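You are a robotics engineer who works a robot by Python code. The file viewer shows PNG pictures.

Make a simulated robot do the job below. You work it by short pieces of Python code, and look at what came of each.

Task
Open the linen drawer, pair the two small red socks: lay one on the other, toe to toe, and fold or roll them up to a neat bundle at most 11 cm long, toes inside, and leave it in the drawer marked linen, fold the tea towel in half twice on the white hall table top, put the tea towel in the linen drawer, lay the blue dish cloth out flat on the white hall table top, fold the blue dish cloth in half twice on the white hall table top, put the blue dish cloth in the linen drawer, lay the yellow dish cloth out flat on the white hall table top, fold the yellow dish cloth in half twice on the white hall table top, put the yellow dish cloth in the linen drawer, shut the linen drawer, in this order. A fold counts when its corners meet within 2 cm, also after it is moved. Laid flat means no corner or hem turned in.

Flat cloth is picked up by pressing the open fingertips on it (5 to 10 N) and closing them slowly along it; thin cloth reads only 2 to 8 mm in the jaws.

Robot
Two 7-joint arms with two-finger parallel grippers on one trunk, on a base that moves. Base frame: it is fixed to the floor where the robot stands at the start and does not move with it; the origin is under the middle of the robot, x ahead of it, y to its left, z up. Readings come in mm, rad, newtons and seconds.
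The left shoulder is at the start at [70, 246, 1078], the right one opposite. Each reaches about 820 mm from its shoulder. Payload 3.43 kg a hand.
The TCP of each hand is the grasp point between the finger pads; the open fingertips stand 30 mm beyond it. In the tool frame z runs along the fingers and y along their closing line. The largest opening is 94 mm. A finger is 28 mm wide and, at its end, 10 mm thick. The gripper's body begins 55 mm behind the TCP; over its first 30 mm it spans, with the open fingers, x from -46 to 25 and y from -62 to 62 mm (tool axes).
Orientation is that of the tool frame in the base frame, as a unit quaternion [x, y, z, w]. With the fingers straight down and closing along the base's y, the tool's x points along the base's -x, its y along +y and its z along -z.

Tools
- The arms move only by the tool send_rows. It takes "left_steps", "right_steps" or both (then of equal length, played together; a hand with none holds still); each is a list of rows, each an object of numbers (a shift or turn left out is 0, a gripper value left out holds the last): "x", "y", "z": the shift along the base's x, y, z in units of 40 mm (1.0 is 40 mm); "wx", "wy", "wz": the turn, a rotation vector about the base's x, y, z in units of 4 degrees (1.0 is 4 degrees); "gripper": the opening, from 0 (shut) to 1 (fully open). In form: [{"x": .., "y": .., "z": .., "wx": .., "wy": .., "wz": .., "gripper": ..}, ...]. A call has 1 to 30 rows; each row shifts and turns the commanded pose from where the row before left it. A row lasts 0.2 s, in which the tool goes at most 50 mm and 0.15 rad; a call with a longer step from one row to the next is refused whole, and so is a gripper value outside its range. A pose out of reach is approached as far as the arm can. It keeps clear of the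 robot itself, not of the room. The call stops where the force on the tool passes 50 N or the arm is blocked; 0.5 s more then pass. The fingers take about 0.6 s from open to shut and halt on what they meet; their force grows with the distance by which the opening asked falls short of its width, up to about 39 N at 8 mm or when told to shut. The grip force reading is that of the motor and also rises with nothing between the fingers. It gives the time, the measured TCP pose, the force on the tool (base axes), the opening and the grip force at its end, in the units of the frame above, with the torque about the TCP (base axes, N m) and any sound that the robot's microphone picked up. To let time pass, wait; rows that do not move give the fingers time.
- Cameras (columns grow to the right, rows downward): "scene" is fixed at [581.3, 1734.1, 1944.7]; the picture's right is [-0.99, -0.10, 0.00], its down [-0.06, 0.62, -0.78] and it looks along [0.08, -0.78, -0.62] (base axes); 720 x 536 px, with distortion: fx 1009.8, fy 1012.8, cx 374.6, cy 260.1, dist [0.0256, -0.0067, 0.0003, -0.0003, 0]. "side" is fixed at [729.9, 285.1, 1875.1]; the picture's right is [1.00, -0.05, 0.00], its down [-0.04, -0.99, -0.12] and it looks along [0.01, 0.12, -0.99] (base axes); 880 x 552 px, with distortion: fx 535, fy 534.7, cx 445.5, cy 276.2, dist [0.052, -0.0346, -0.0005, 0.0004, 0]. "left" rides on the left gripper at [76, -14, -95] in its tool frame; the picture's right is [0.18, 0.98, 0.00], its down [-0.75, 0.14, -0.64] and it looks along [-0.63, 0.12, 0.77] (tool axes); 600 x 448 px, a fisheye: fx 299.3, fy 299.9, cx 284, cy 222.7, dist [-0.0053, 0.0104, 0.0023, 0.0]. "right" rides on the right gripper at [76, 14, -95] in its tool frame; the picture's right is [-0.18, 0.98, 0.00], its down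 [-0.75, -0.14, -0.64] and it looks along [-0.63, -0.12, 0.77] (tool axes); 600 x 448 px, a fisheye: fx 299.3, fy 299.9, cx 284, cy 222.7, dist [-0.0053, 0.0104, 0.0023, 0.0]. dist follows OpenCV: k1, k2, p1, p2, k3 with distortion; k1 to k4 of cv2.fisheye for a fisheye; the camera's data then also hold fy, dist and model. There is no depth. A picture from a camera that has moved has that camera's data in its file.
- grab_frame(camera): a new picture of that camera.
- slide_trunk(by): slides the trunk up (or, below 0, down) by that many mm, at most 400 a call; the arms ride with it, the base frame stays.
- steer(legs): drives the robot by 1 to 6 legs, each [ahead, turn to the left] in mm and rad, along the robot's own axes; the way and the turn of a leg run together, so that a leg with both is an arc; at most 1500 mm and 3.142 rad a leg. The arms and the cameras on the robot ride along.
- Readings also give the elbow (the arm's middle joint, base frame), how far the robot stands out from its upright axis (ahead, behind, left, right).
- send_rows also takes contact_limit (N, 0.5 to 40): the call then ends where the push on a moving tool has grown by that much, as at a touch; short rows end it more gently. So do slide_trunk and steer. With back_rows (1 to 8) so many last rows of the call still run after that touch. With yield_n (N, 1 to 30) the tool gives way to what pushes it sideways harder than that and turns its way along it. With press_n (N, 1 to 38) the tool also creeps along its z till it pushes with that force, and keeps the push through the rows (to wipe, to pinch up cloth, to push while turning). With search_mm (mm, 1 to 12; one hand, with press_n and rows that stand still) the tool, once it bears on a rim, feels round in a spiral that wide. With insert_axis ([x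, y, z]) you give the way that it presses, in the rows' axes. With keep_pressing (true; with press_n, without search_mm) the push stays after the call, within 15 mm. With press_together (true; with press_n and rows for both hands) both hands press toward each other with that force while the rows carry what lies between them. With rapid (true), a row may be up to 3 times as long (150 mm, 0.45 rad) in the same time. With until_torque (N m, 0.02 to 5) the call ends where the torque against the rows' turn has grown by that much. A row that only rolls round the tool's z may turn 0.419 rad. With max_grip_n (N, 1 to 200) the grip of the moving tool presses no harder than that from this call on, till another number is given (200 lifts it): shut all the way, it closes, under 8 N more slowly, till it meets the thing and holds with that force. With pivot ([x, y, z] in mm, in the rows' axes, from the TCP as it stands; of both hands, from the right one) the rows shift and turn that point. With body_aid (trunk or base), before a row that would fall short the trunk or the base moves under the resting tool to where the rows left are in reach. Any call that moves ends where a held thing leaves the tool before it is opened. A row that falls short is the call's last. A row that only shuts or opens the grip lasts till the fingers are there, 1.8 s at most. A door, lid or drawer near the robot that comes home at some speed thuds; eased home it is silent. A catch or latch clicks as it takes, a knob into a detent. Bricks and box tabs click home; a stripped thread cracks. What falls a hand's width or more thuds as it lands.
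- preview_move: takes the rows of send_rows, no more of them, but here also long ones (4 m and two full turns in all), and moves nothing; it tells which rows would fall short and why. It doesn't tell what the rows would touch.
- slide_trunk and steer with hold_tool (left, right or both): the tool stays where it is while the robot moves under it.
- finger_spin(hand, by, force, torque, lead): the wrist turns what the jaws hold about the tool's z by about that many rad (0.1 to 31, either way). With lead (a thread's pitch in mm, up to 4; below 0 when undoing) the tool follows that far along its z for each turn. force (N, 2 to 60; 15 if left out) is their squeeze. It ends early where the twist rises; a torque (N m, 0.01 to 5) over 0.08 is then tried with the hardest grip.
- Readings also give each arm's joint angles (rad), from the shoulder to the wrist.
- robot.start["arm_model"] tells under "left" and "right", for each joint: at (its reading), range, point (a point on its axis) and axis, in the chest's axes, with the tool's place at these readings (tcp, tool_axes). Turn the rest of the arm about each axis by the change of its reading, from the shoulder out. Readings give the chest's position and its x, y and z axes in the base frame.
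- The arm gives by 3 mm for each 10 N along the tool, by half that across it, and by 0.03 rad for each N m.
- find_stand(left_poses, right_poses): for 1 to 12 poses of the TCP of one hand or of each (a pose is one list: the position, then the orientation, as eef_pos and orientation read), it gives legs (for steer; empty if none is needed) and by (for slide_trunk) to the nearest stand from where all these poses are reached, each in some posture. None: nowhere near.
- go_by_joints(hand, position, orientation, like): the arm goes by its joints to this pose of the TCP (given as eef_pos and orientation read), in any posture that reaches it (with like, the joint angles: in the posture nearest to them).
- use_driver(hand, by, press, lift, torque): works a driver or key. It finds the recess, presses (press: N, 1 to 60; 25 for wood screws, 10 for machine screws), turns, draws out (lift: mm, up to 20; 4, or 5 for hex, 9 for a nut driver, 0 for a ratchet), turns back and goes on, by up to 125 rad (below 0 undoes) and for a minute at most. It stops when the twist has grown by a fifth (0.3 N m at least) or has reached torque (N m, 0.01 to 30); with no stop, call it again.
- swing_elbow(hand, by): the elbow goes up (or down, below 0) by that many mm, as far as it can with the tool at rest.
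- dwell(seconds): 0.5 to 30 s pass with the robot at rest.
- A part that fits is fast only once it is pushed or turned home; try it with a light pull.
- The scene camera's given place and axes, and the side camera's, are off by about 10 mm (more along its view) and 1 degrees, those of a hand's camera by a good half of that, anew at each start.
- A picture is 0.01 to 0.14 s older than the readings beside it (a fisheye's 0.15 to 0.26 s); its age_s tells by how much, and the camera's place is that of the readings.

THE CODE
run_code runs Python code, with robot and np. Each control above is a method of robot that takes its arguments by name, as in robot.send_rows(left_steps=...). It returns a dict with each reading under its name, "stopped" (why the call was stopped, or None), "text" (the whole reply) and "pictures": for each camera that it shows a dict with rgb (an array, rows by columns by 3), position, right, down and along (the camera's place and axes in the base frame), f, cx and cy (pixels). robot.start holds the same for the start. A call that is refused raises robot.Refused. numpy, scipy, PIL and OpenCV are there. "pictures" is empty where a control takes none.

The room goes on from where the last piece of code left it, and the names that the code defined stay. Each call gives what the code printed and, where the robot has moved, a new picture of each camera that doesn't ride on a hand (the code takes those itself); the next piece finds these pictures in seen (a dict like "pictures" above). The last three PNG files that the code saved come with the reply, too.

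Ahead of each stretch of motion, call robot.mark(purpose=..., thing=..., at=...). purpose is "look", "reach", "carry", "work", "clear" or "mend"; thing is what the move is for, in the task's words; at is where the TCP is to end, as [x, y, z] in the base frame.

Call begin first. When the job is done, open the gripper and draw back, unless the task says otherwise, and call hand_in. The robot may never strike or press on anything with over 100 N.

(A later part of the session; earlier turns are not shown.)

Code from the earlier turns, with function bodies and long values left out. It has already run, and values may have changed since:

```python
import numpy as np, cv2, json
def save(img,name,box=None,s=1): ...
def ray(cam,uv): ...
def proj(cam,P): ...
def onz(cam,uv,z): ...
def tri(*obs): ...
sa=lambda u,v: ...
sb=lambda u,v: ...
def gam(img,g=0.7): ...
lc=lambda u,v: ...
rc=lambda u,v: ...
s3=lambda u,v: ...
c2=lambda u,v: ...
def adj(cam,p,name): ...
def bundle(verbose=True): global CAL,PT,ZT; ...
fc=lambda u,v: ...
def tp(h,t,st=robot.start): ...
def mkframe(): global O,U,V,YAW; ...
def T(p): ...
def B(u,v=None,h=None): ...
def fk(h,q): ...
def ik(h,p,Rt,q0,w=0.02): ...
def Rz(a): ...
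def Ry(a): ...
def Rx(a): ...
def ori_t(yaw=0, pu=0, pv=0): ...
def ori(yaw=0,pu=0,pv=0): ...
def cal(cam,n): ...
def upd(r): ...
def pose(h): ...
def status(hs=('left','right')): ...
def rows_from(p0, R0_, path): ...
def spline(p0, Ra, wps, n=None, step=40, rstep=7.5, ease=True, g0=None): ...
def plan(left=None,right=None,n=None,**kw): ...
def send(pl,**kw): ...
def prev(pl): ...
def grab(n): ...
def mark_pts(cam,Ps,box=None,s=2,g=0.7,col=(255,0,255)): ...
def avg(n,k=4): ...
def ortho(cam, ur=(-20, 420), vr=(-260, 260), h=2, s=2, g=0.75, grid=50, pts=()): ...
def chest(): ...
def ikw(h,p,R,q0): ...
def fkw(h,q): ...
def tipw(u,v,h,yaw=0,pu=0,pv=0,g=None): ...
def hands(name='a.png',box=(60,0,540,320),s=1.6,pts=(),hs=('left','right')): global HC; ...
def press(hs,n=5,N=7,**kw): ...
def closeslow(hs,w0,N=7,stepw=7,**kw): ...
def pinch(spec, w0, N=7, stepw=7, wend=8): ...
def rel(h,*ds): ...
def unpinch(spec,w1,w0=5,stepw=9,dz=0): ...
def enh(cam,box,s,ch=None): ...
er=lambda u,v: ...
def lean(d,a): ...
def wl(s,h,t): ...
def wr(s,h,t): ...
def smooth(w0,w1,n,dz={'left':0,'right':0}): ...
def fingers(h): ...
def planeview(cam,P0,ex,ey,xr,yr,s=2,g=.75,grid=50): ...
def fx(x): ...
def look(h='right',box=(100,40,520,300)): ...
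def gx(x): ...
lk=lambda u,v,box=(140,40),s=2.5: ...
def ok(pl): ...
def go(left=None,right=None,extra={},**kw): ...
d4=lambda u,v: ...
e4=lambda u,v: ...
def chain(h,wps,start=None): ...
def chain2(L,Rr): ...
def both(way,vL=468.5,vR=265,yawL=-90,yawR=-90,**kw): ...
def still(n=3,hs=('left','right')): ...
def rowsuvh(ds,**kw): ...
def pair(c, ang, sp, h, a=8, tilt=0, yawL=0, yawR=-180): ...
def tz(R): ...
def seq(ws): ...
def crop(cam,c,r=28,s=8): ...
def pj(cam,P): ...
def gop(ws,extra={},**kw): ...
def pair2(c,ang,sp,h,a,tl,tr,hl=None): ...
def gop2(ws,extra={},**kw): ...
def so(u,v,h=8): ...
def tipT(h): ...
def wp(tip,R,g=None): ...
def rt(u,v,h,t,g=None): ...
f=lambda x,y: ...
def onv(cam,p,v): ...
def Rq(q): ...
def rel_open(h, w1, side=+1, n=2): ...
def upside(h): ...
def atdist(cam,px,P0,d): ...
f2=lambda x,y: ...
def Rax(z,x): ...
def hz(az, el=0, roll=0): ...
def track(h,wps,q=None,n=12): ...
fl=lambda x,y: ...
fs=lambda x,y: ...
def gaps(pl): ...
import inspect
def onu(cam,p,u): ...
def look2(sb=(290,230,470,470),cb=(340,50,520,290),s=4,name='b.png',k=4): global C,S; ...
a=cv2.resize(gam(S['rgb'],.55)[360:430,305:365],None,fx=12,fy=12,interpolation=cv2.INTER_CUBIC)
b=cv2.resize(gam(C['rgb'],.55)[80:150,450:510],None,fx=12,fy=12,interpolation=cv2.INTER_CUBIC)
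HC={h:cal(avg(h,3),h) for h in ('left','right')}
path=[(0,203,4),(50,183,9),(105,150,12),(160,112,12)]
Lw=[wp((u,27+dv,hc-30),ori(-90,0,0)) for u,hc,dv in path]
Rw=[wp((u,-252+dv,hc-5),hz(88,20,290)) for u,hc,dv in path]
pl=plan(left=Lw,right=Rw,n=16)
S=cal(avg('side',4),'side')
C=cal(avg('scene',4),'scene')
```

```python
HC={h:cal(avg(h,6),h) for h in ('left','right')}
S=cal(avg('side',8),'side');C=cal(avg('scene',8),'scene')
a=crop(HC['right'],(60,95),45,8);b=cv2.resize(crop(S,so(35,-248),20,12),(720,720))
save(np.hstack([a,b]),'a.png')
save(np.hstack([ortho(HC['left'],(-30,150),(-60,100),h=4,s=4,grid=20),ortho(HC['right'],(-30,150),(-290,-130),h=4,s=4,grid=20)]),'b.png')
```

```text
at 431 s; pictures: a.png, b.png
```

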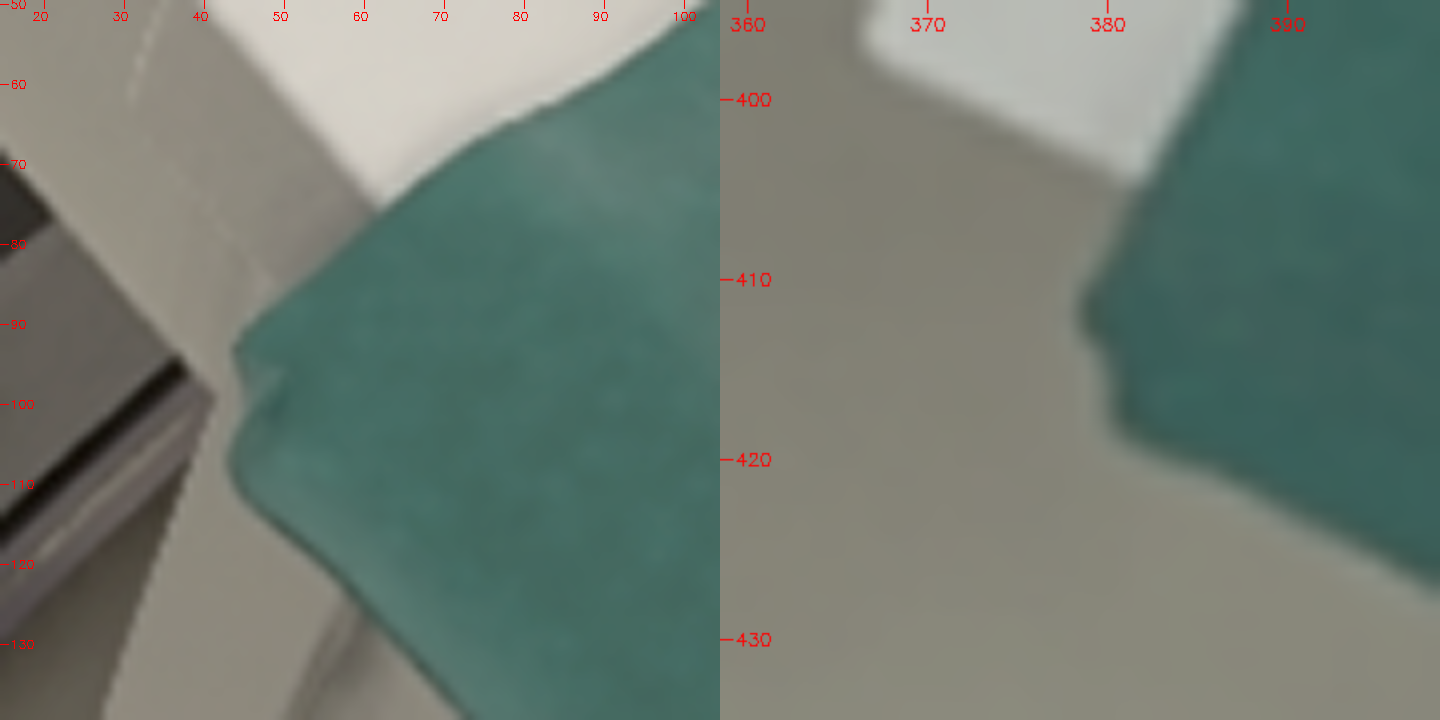

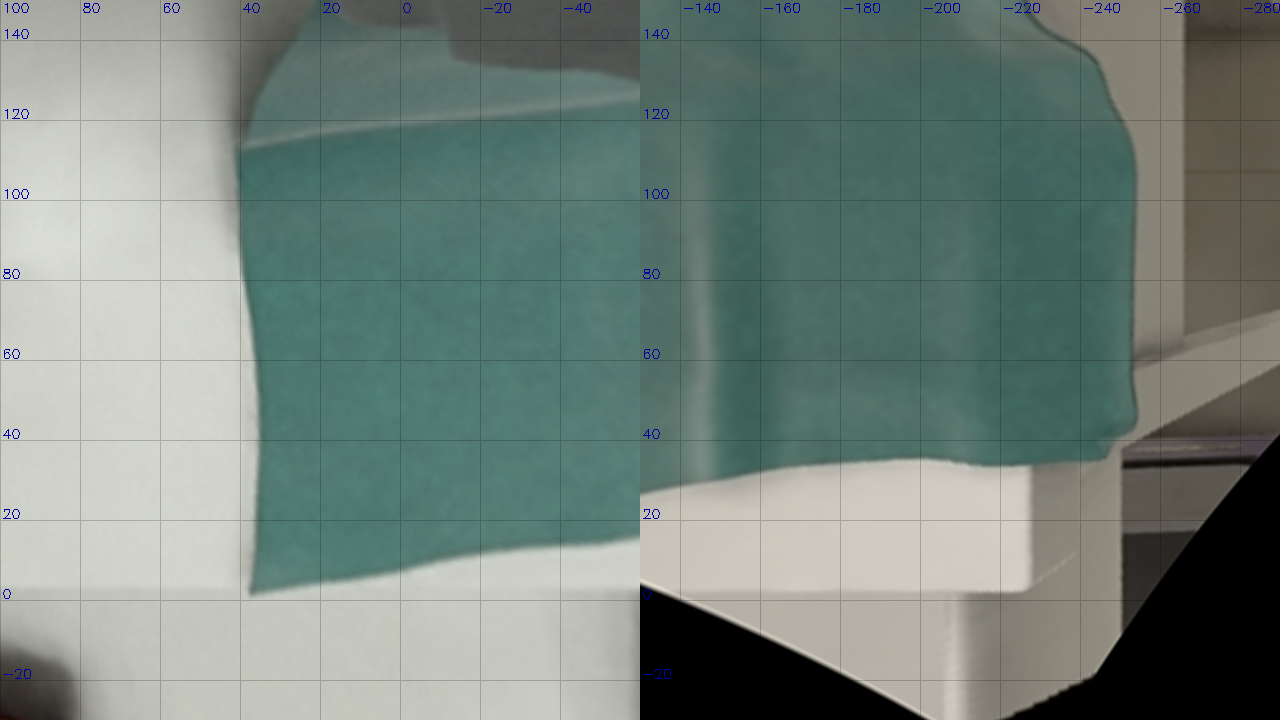

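```python
Lw=[wp((u,v,h),ori(-90,p,0)) for u,v,h,p in [(125,37,85,2),(85,35,75,18),(54,33,50,35),(42,32,32,44)]]
Rw=[wp((u,v,h),hz(a,e,r)) for u,v,h,a,e,r in [(135,-241,108,85,20,290),(100,-242,92,78,18,288),(69,-243,59,69,16,282),(56,-243,37,63,15,276)]]
pl=plan(left=Lw,right=Rw,n=14);print(ok(pl),gaps(pl))
robot.mark(purpose='work',thing='tea towel',at=[float(x) for x in Rw[-1][0]])
send(pl);status()
S=cal(avg('side',4),'side');C=cal(avg('scene',4),'scene')
save(np.hstack([ortho(S,(-60,220),(-320,120),h=6,s=2),ortho(C,(-60,220),(-320,120),h=6,s=2)]),'b.png')
hands('a.png',(0,0,600,448),1.4)
```

```text
14 rows: right hand would fall short: row 13 (row 13: joint 3, 5 at its end (1 is at the shoulder); short by 6.0 mm and 0.035 rad; another posture of the arm reaches the last pose; with body_aid the robot looks for a place from which the rows are in reach)
False [264. 264. 264. 264. 264. 264. 264. 264. 264. 264. 264. 263. 263. 263.]
left tcp [24.2 32.9 58.2] tip [44.5 33.1 36.1] z [ 0.68  0.01 -0.74] x [-0.  1.  0.] F [ 1.3 -1.6  0.6] w 5.8 g 39.0 q [ 1.89  0.11  0.94  2.07 -1.89 -1.47  1.05]
right tcp [  48.2 -268.6   52. ] tip [  60.2 -242.3   44. ] z [ 0.4   0.88 -0.27] x [-0.88  0.45  0.14] F [ 1.8 -1.7  2.1] w 1.4 g 38.8 q [-0.02  1.49  2.55  1.78  2.86  0.91  2.51]
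t 434.1 stopped None chest [-413.   28.  329.]
at 437 s; pictures: scene, side, b.png, a.png
```

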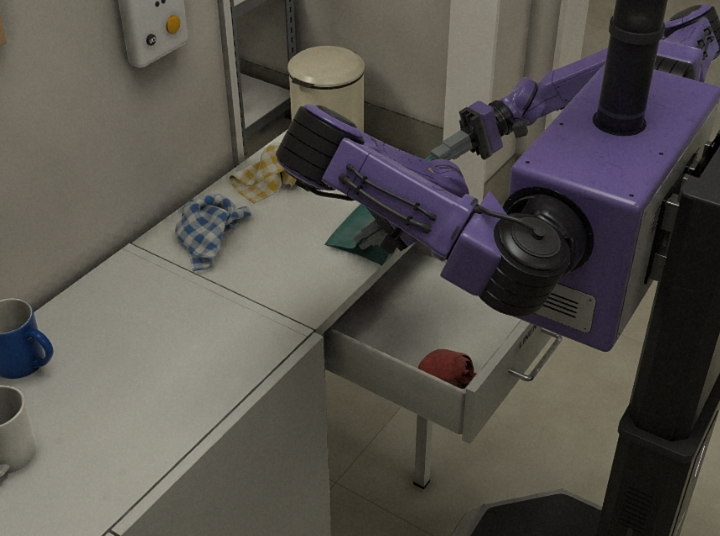

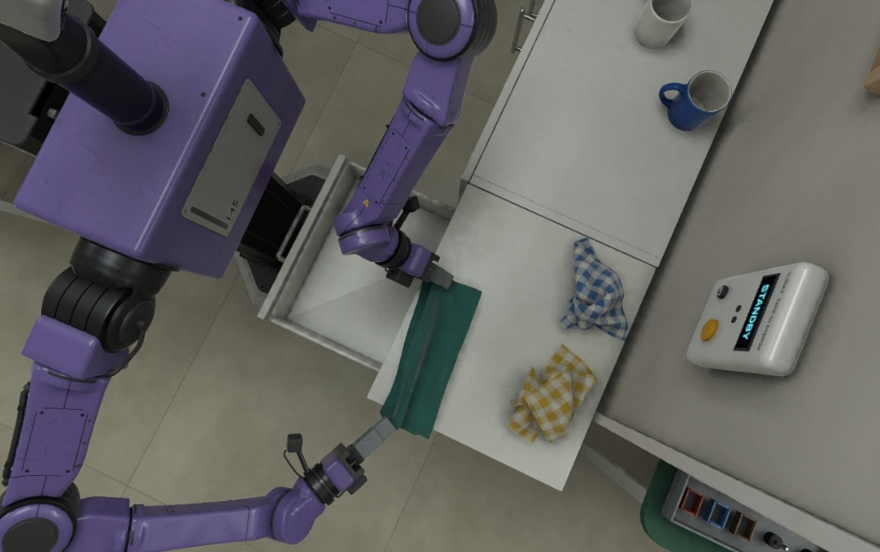

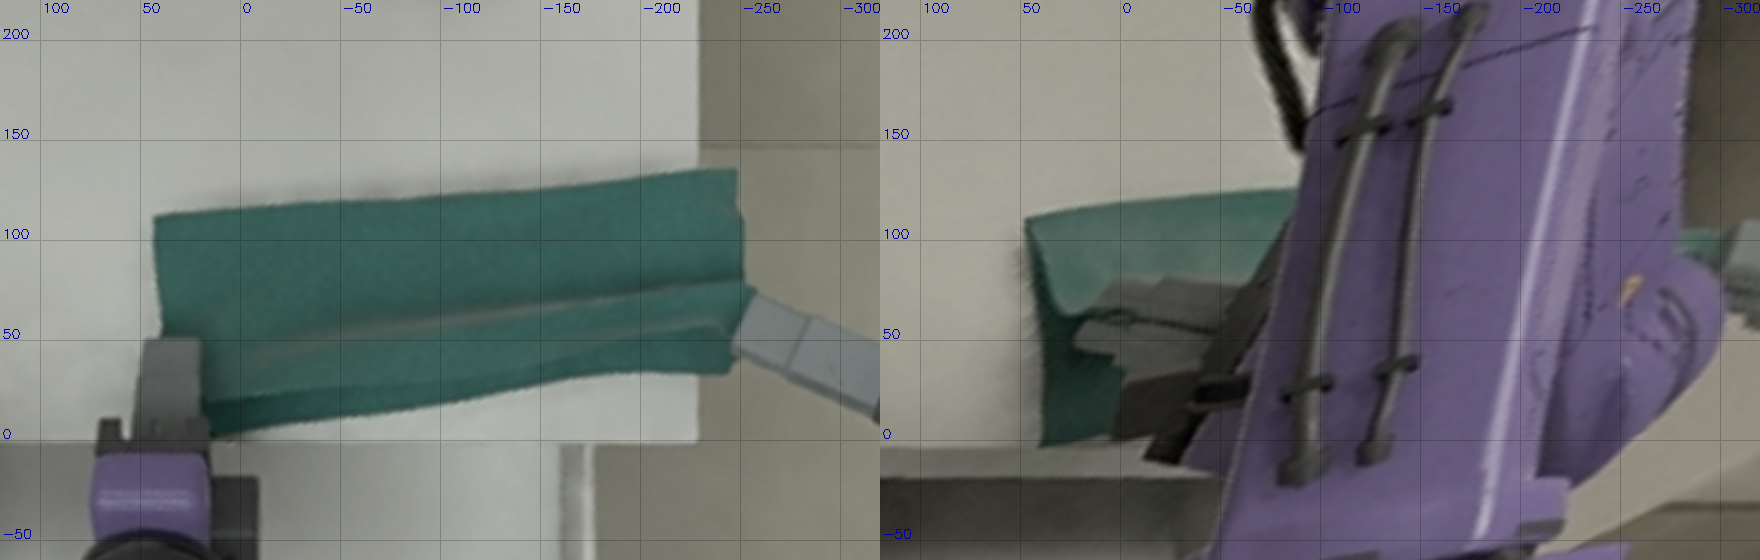

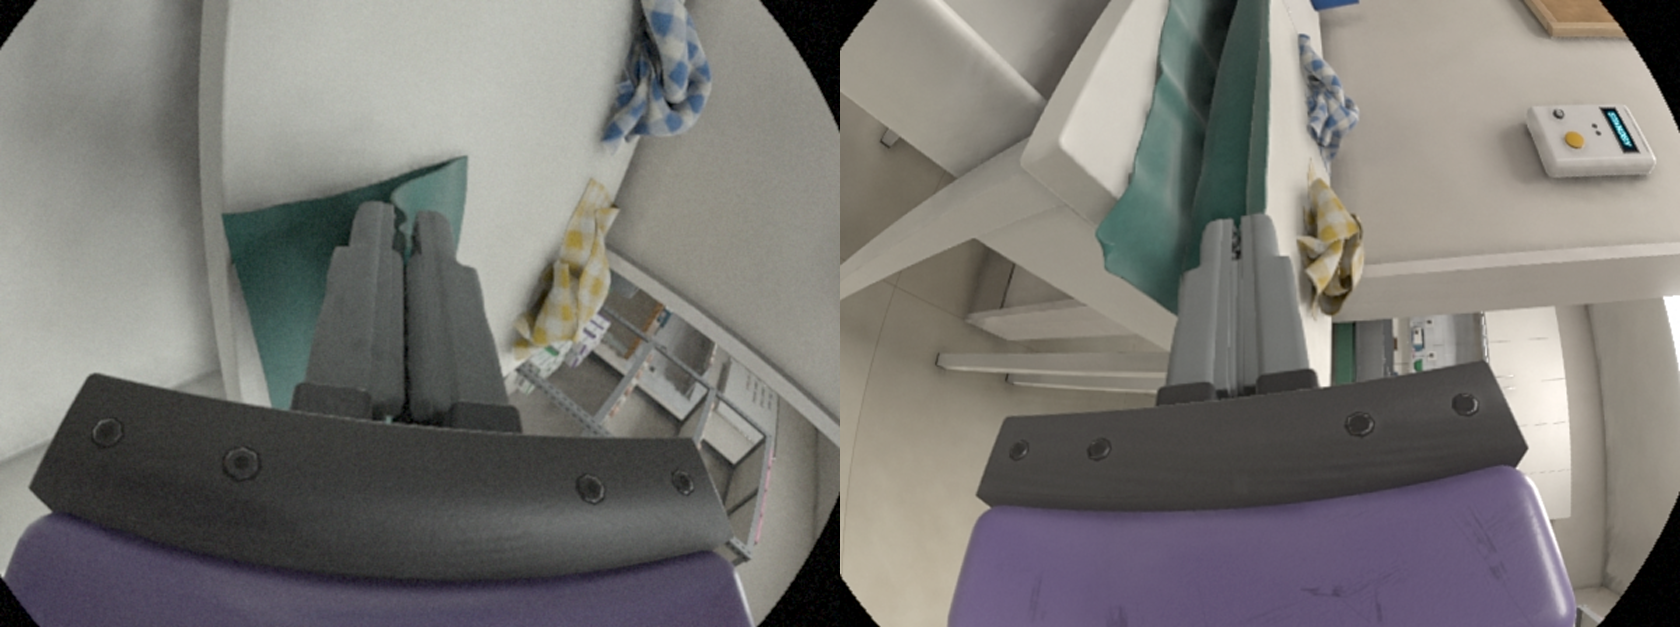

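```python
S=cal(avg('side',8),'side');C=cal(avg('scene',8),'scene');HC={h:cal(avg(h,6),h) for h in ('left','right')}
def toolview(cam,h,xr=(-80,40),zr=(-40,90),y=0,s=5):
    p,R=pose(h);return planeview(cam,p+R[:,1]*y,R[:,0],R[:,2],xr,zr,s=s,grid=10)
save(np.hstack([toolview(S,'left'),toolview(C,'left'),toolview(S,'right',(-60,60))]),'a.png')
save(gam(HC['left']['rgb'],.55),'b.png',(220,90,360,230),6)
for w in (wp((42,-243,18),hz(80,20,272)),wp((42,-243,18),hz(75,25,272)),wp((42,-243,18),hz(70,30,272)),wp((42,-243,18),hz(85,15,272))):
    print(chain('right',[w])[:150])
```

```text
every row is in reach
every row is in reach
every row is in reach
every row is in reach
at 437 s; pictures: scene, side, a.png, b.png
```

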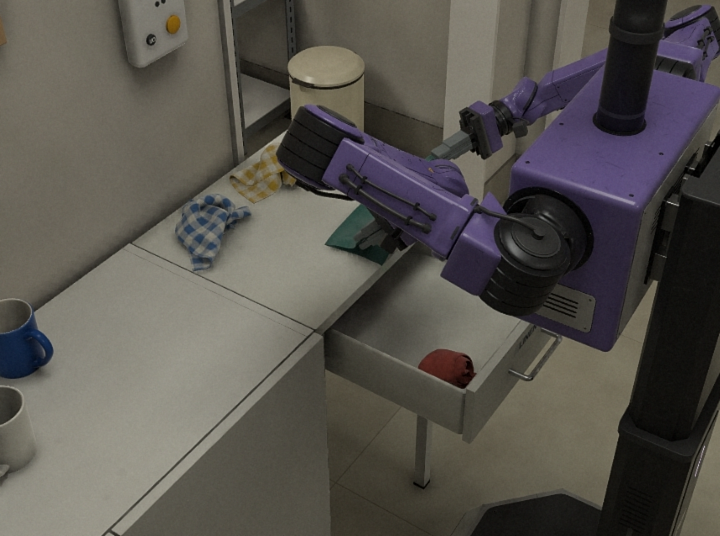

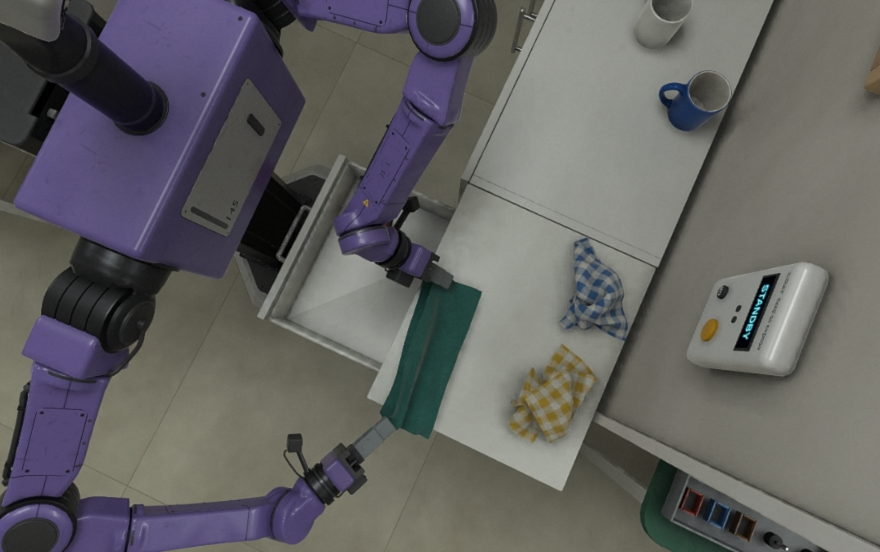

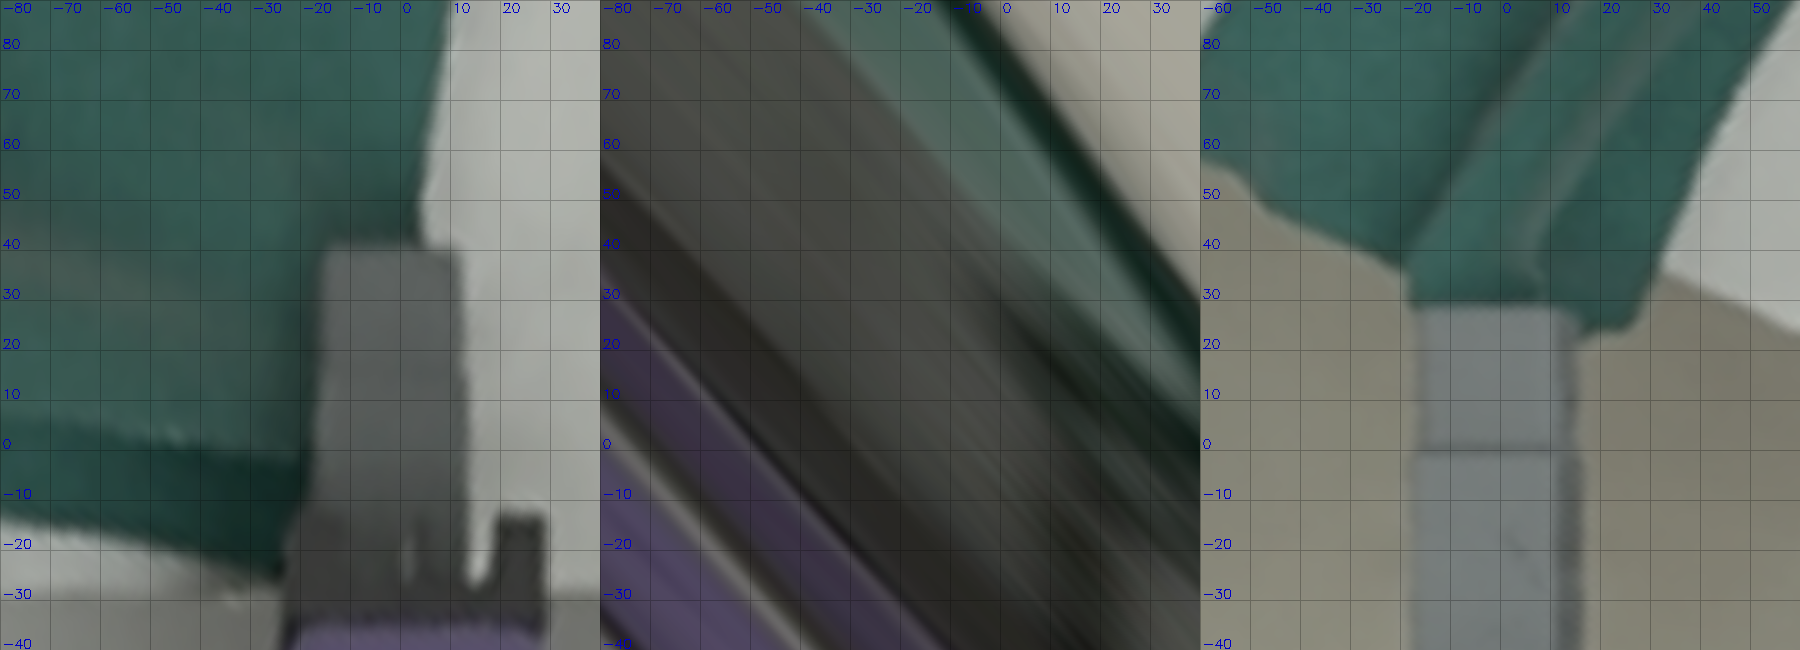

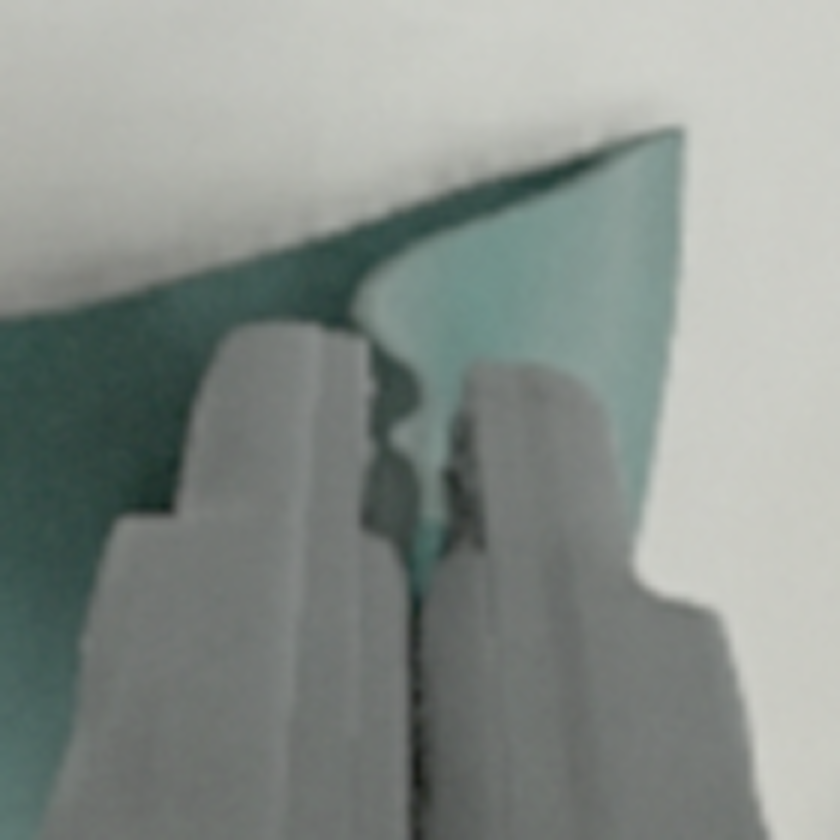

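```python
Lf=wp((32,30,16),ori(-90,48,0));Rf=wp((38,-249,18),hz(75,25,272))
pl=plan(left=[Lf],right=[Rf],n=6);print(gaps(pl));assert ok(pl)
send(pl);status()
robot.mark(purpose='clear',thing='tea towel',at=[float(x) for x in Rf[0]-25*Rf[1][:,2]])
Lo=rel_open('left',22,upside('left'));Ro=rel_open('right',18,upside('right'))
r=send({'left_steps':rows_from(*pose('left'),Lo+[Lo[-1]]),'right_steps':rows_from(*pose('right'),Ro+[Ro[-1]])})
pL,RL=pose('left');pR,RR=pose('right')
go(left=[(pL-25*RL[:,2]-4*U,RL),(pL-55*RL[:,2]-8*U,RL)],right=[(pR-14*V-2*U,RR),(pR-30*V-4*U,RR)],n=6);status()
S=cal(avg('side',4),'side');C=cal(avg('scene',4),'scene')
save(np.hstack([ortho(S,(-60,220),(-320,120),h=6,s=2),ortho(C,(-60,220),(-320,120),h=6,s=2)]),'b.png')
hands('a.png',(0,0,600,448),1.4)
```

```text
[263. 264. 264. 265. 266. 266.]
left tcp [ 9.6 29.8 35.8] tip [31.9 29.7 15.7] z [ 0.74 -0.01 -0.67] x [ 0.    1.   -0.01] F [ 1.  -1.3 -0.3] w 5.8 g 39.0 q [ 1.84  0.03  0.88  2.08 -1.98 -1.58  1.24]
right tcp [  31.1 -275.2   30.9] tip [  38.1 -248.9   18.2] z [ 0.23  0.88 -0.42] x [-0.96  0.27  0.03] F [ 1.5 -0.7  1.1] w 1.4 g 39.1 q [0.22 1.48 2.35 1.74 2.51 1.03 2.54]
t 439.1 stopped None chest [-413.   28.  327.]
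left tcp [-34.2  29.7  78.2] tip [-11.9  29.5  58.1] z [ 0.74 -0.01 -0.67] x [ 0.  1. -0.] F [ 1.2 -0.7 -0.6] w 22.0 g 0.1 q [ 1.94  0.03  0.96  2.24 -1.82 -1.71  1.34]
right tcp [  28.3 -302.7   38.6] tip [  35.3 -276.5   25.9] z [ 0.23  0.88 -0.42] x [-0.96  0.27  0.03] F [ 1.5 -1.7  0.9] w 18.0 g 0.1 q [0.23 1.53 2.33 1.7  2.55 1.11 2.47]
t 442.1 stopped None chest [-413.   28.  329.]
at 442 s; pictures: scene, side, b.png, a.png
```

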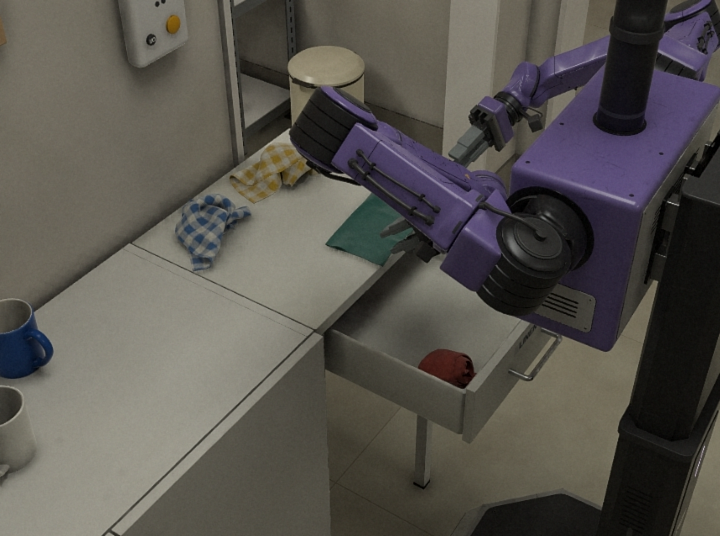

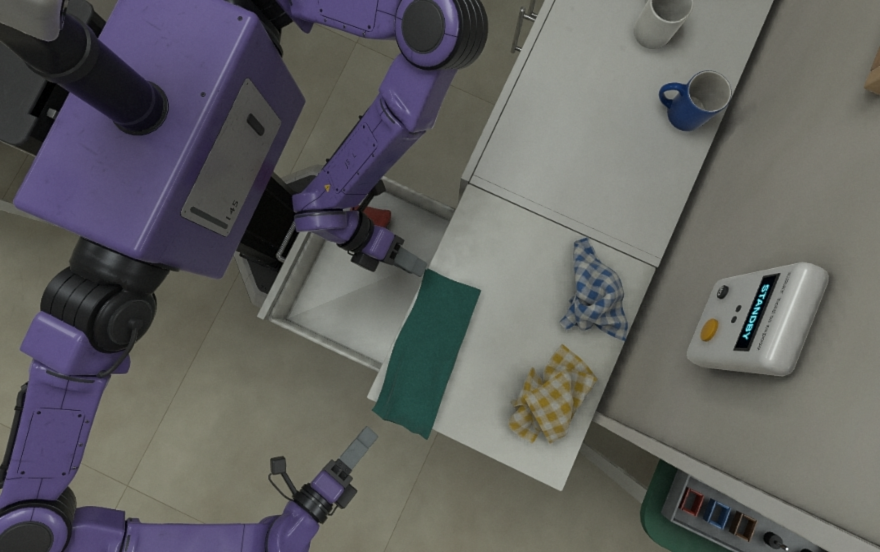

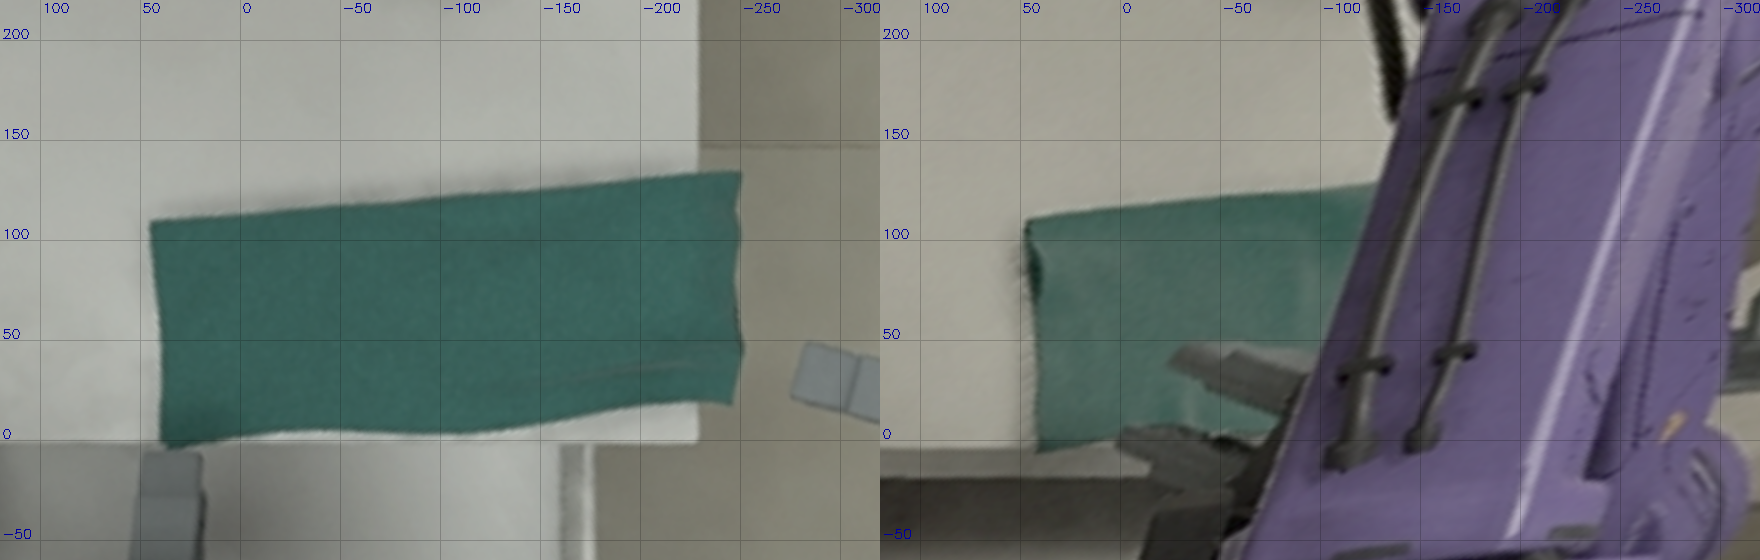

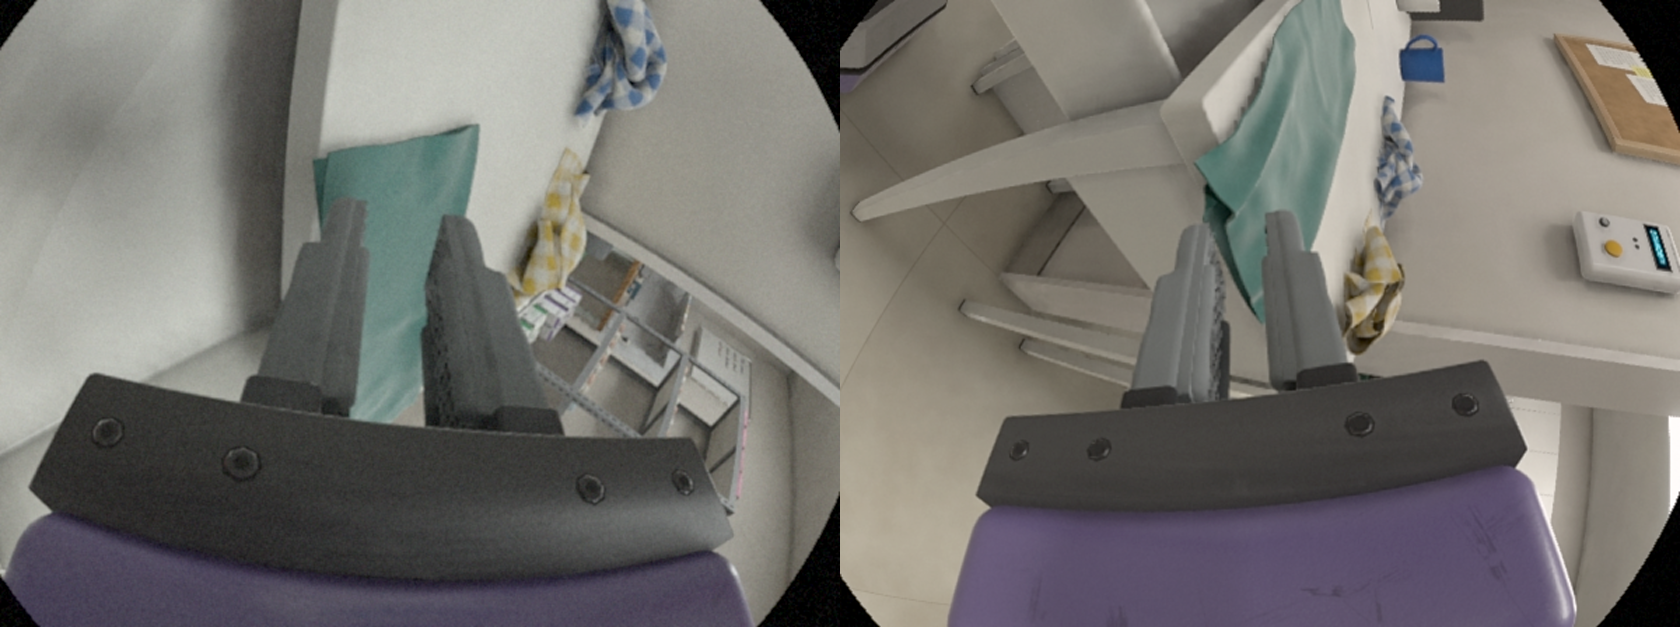

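```python
S=cal(avg('side',8),'side');C=cal(avg('scene',8),'scene');HC={h:cal(avg(h,6),h) for h in ('left','right')}
save(np.hstack([crop(HC['right'],(275,140),45,8),cv2.resize(crop(S,so(35,-248),20,12),(720,720))]),'a.png')
save(np.hstack([crop(HC['left'],(240,120),30,8),crop(S,so(0,40),20,12),crop(C,pj(C,B(0,40,5)),20,12)]),'b.png')
```

```text
at 442 s; pictures: a.png, b.png
```

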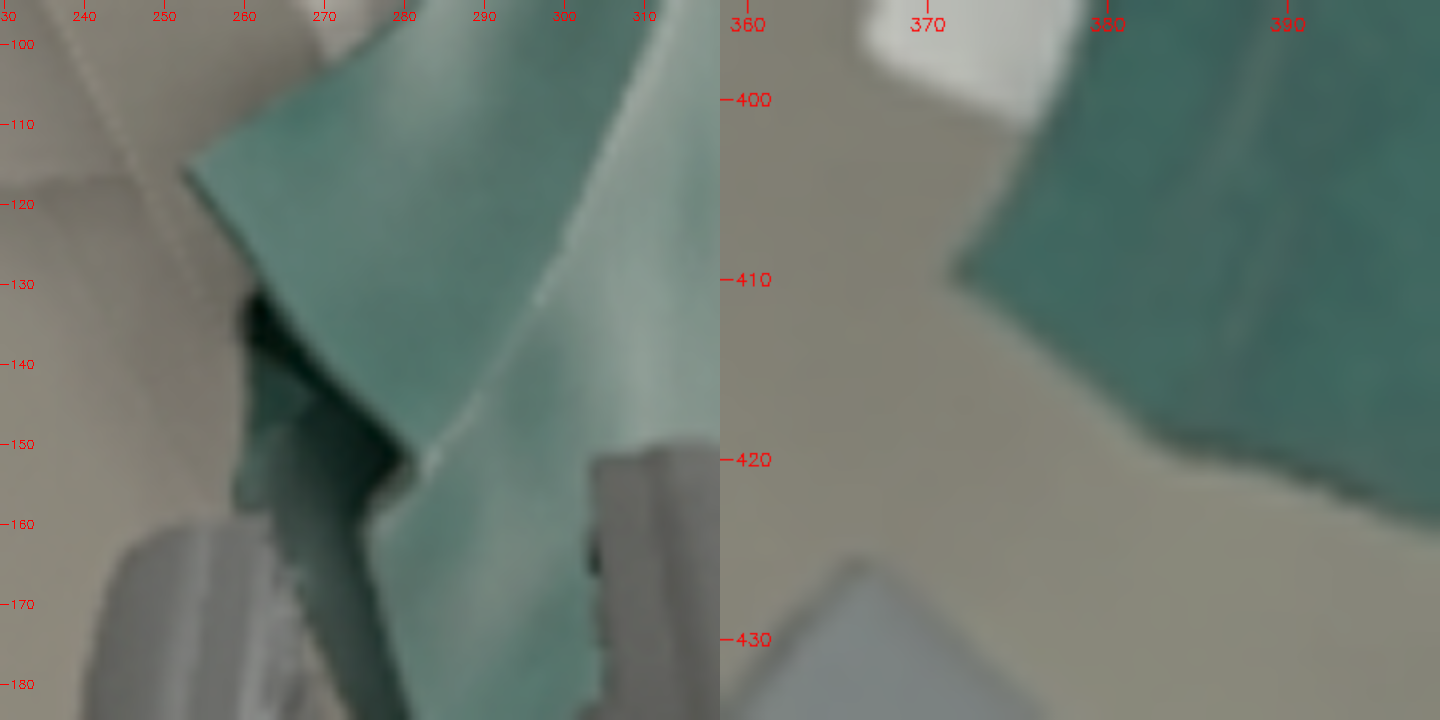

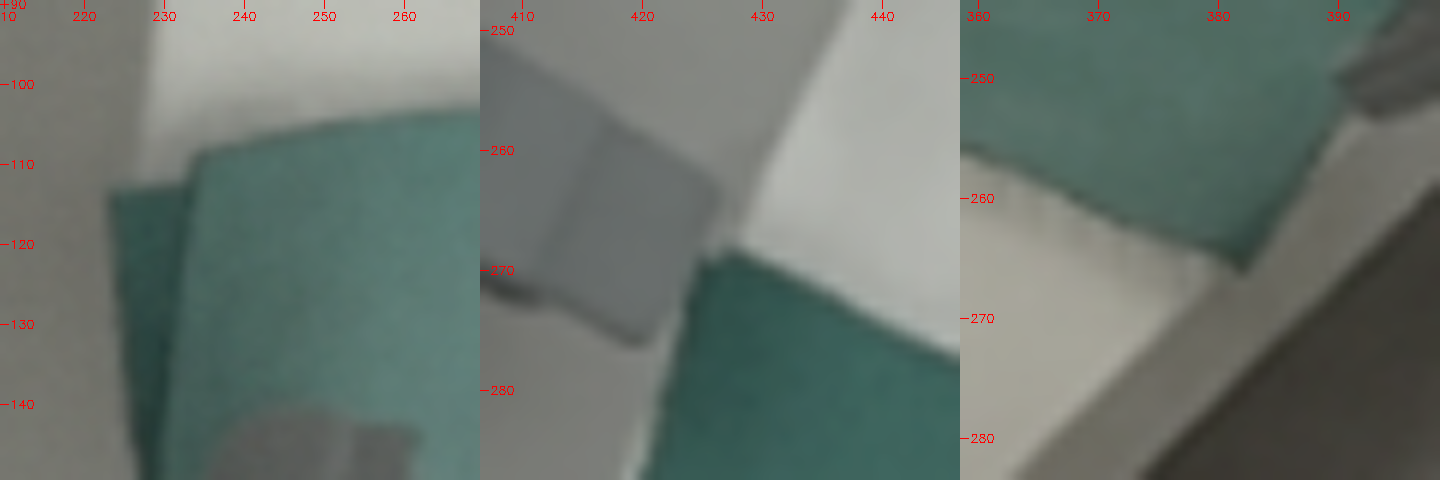

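```python
def t3(*o):
    p,r=tri(*o);return T(p).round(1),r
print('TL',t3((HC['right'],(252.5,115.5)),(S,(371,409.7))))
print('ridge end',t3((HC['right'],(282,153)),(S,(384,419))))
print('L lower',t3((HC['left'],(223,113.5)),(S,(424.7,268.8)),(C,(382,266.5))),'upper',t3((HC['left'],(234,108.5)),(S,(427,267.8))))
for p in [(259.5,133),(259,158),(263,150),(268,145)]:
    print(p,[onv(HC['right'],p,v).tolist() for v in (-240,-246,-252)])
save(enh(HC['right'],(245,120,295,170),18,1),'a.png')
```

```text
TL (array([  16.6, -247.1,   -0.5]), array([0.2, 0.2]))
ridge end (array([  45.6, -249.7,    8.7]), array([1., 1.]))
L lower (array([-4.7, 37.6,  2.8]), array([1. , 1.3, 1.2])) upper (array([-1.5, 40.8,  8.8]), array([1., 1.]))
(259.5, 133) [[36.1, -240.0, -7.7], [31.0, -246.0, -2.7], [25.9, -252.0, 2.3]]
(259, 158) [[58.8, -240.0, -18.0], [52.6, -246.0, -12.5], [46.4, -252.0, -7.0]]
(263, 150) [[51.1, -240.0, -11.5], [45.3, -246.0, -6.3], [39.4, -252.0, -1.1]]
(268, 145) [[46.6, -240.0, -5.8], [41.0, -246.0, -0.9], [35.3, -252.0, 4.1]]
at 442 s; pictures: a.png
```

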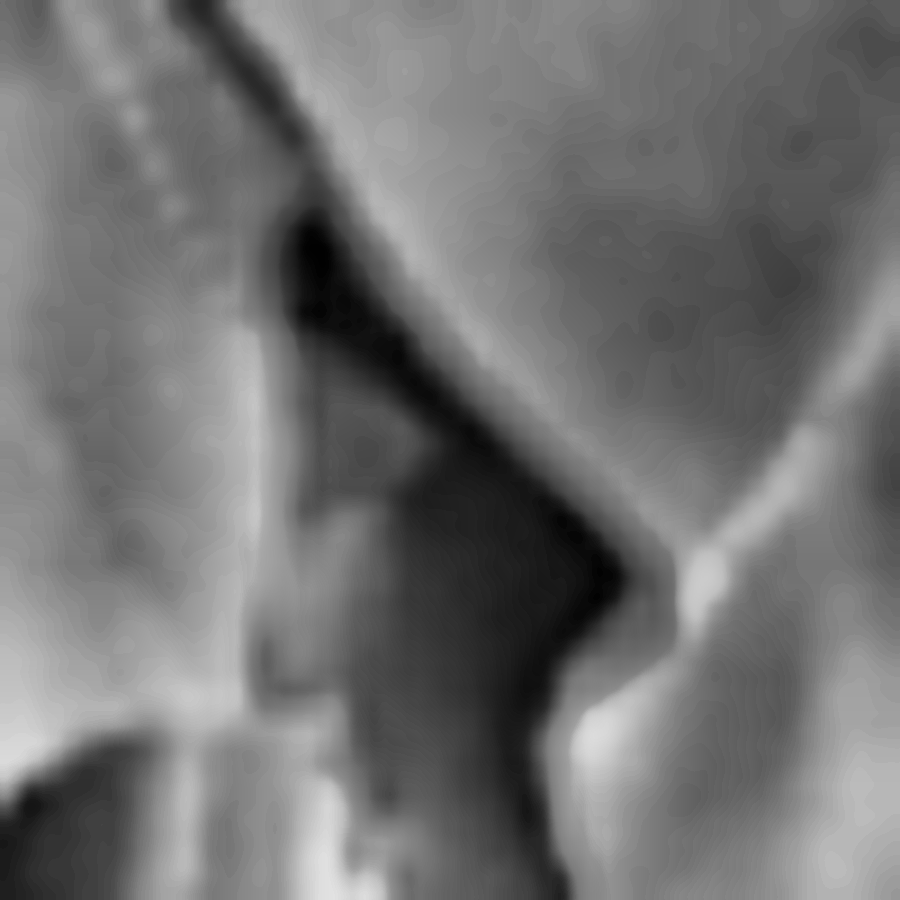

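```python
for az,el,r in [(90,5,245),(90,0,250),(95,0,250),(90,10,240),(85,10,235)]:
    print(az,el,r,chain('right',[wp((25,-280,12),hz((75+az)/2,(25+el)/2,(272+r)/2)),wp((18,-272,-2),hz(az,el,r))])[:150])
Lp=[wp((-5,70,110),ori(-90,35,0),30),wp((90,200,170),ori(-90,12,0),40),wp((190,290,170),ori(-90,0,0),40)]
print(chain('left',Lp));track('left',Lp)
```

```text
90 5 245 every row is in reach
90 0 250 every row is in reach
95 0 250 every row is in reach
90 10 240 every row is in reach
85 10 235 every row is in reach
every row is in reach
[ 1.97  0.41  1.16  2.32 -1.6  -1.6   0.89] (np.float64(2.015419019661944e-05),)
[ 2.02  0.79  1.23  1.92 -0.99 -1.61 -0.04] (np.float64(3.2000703322966843e-06),)
[ 1.96  0.59  1.11  1.22 -0.64 -1.77 -0.53] (np.float64(7.191256034441427e-06),)
at 442 s; pictures: scene, side
```

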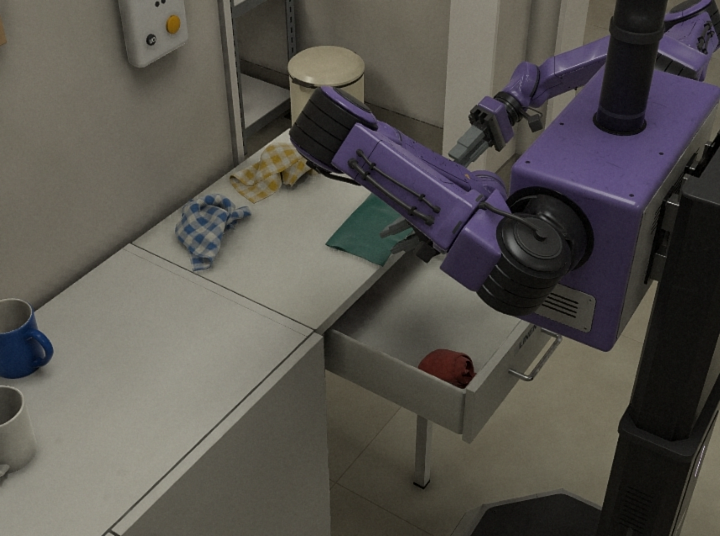

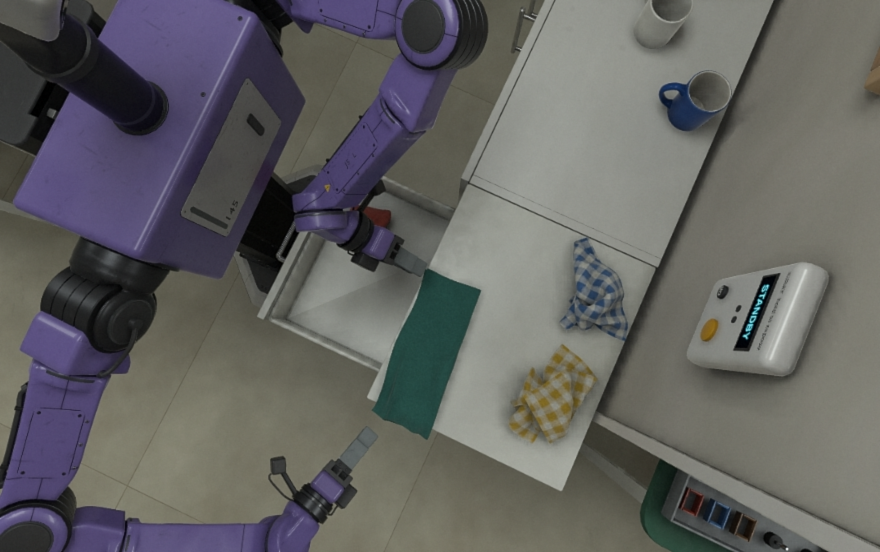

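```python
Rw=[wp((25,-280,12),hz(83,15,260),28),wp((18,-272,-2),hz(90,5,248),36)]
robot.mark(purpose='mend',thing='tea towel',at=[float(x) for x in Rw[-1][0]])
go(left=Lp,right=Rw,n=14);status()
S=cal(avg('side',6),'side');C=cal(avg('scene',6),'scene');HR0=HC['right'];HC={h:cal(avg(h,8),h) for h in ('left','right')}
save(gam(HC['right']['rgb'],.55),'a.png',(200,60,380,240),6)
save(np.hstack([crop(C,pj(C,B(35,-248,0)),30,12),crop(S,so(35,-248,0),30,12)]),'b.png')
```

```text
left tcp [190.1 290.8 200.7] tip [190.  290.8 170.7] z [-0.  0. -1.] x [0. 1. 0.] F [-0.3 -0.4 -0.2] w 40.0 g 0.0 q [ 1.92  0.61  1.18  1.22 -0.67 -1.81 -0.5 ]
right tcp [  17.8 -301.8    0.6] tip [  17.9 -271.9   -2.1] z [ 0.    1.   -0.09] x [-0.93 -0.03 -0.38] F [ 2.7 -3.8  2. ] w 36.0 g 0.0 q [0.39 1.16 2.2  1.23 2.28 1.81 1.6 ]
t 445.5 stopped None chest [-413.   28.  330.]
at 446 s; pictures: scene, side, a.png, b.png
```

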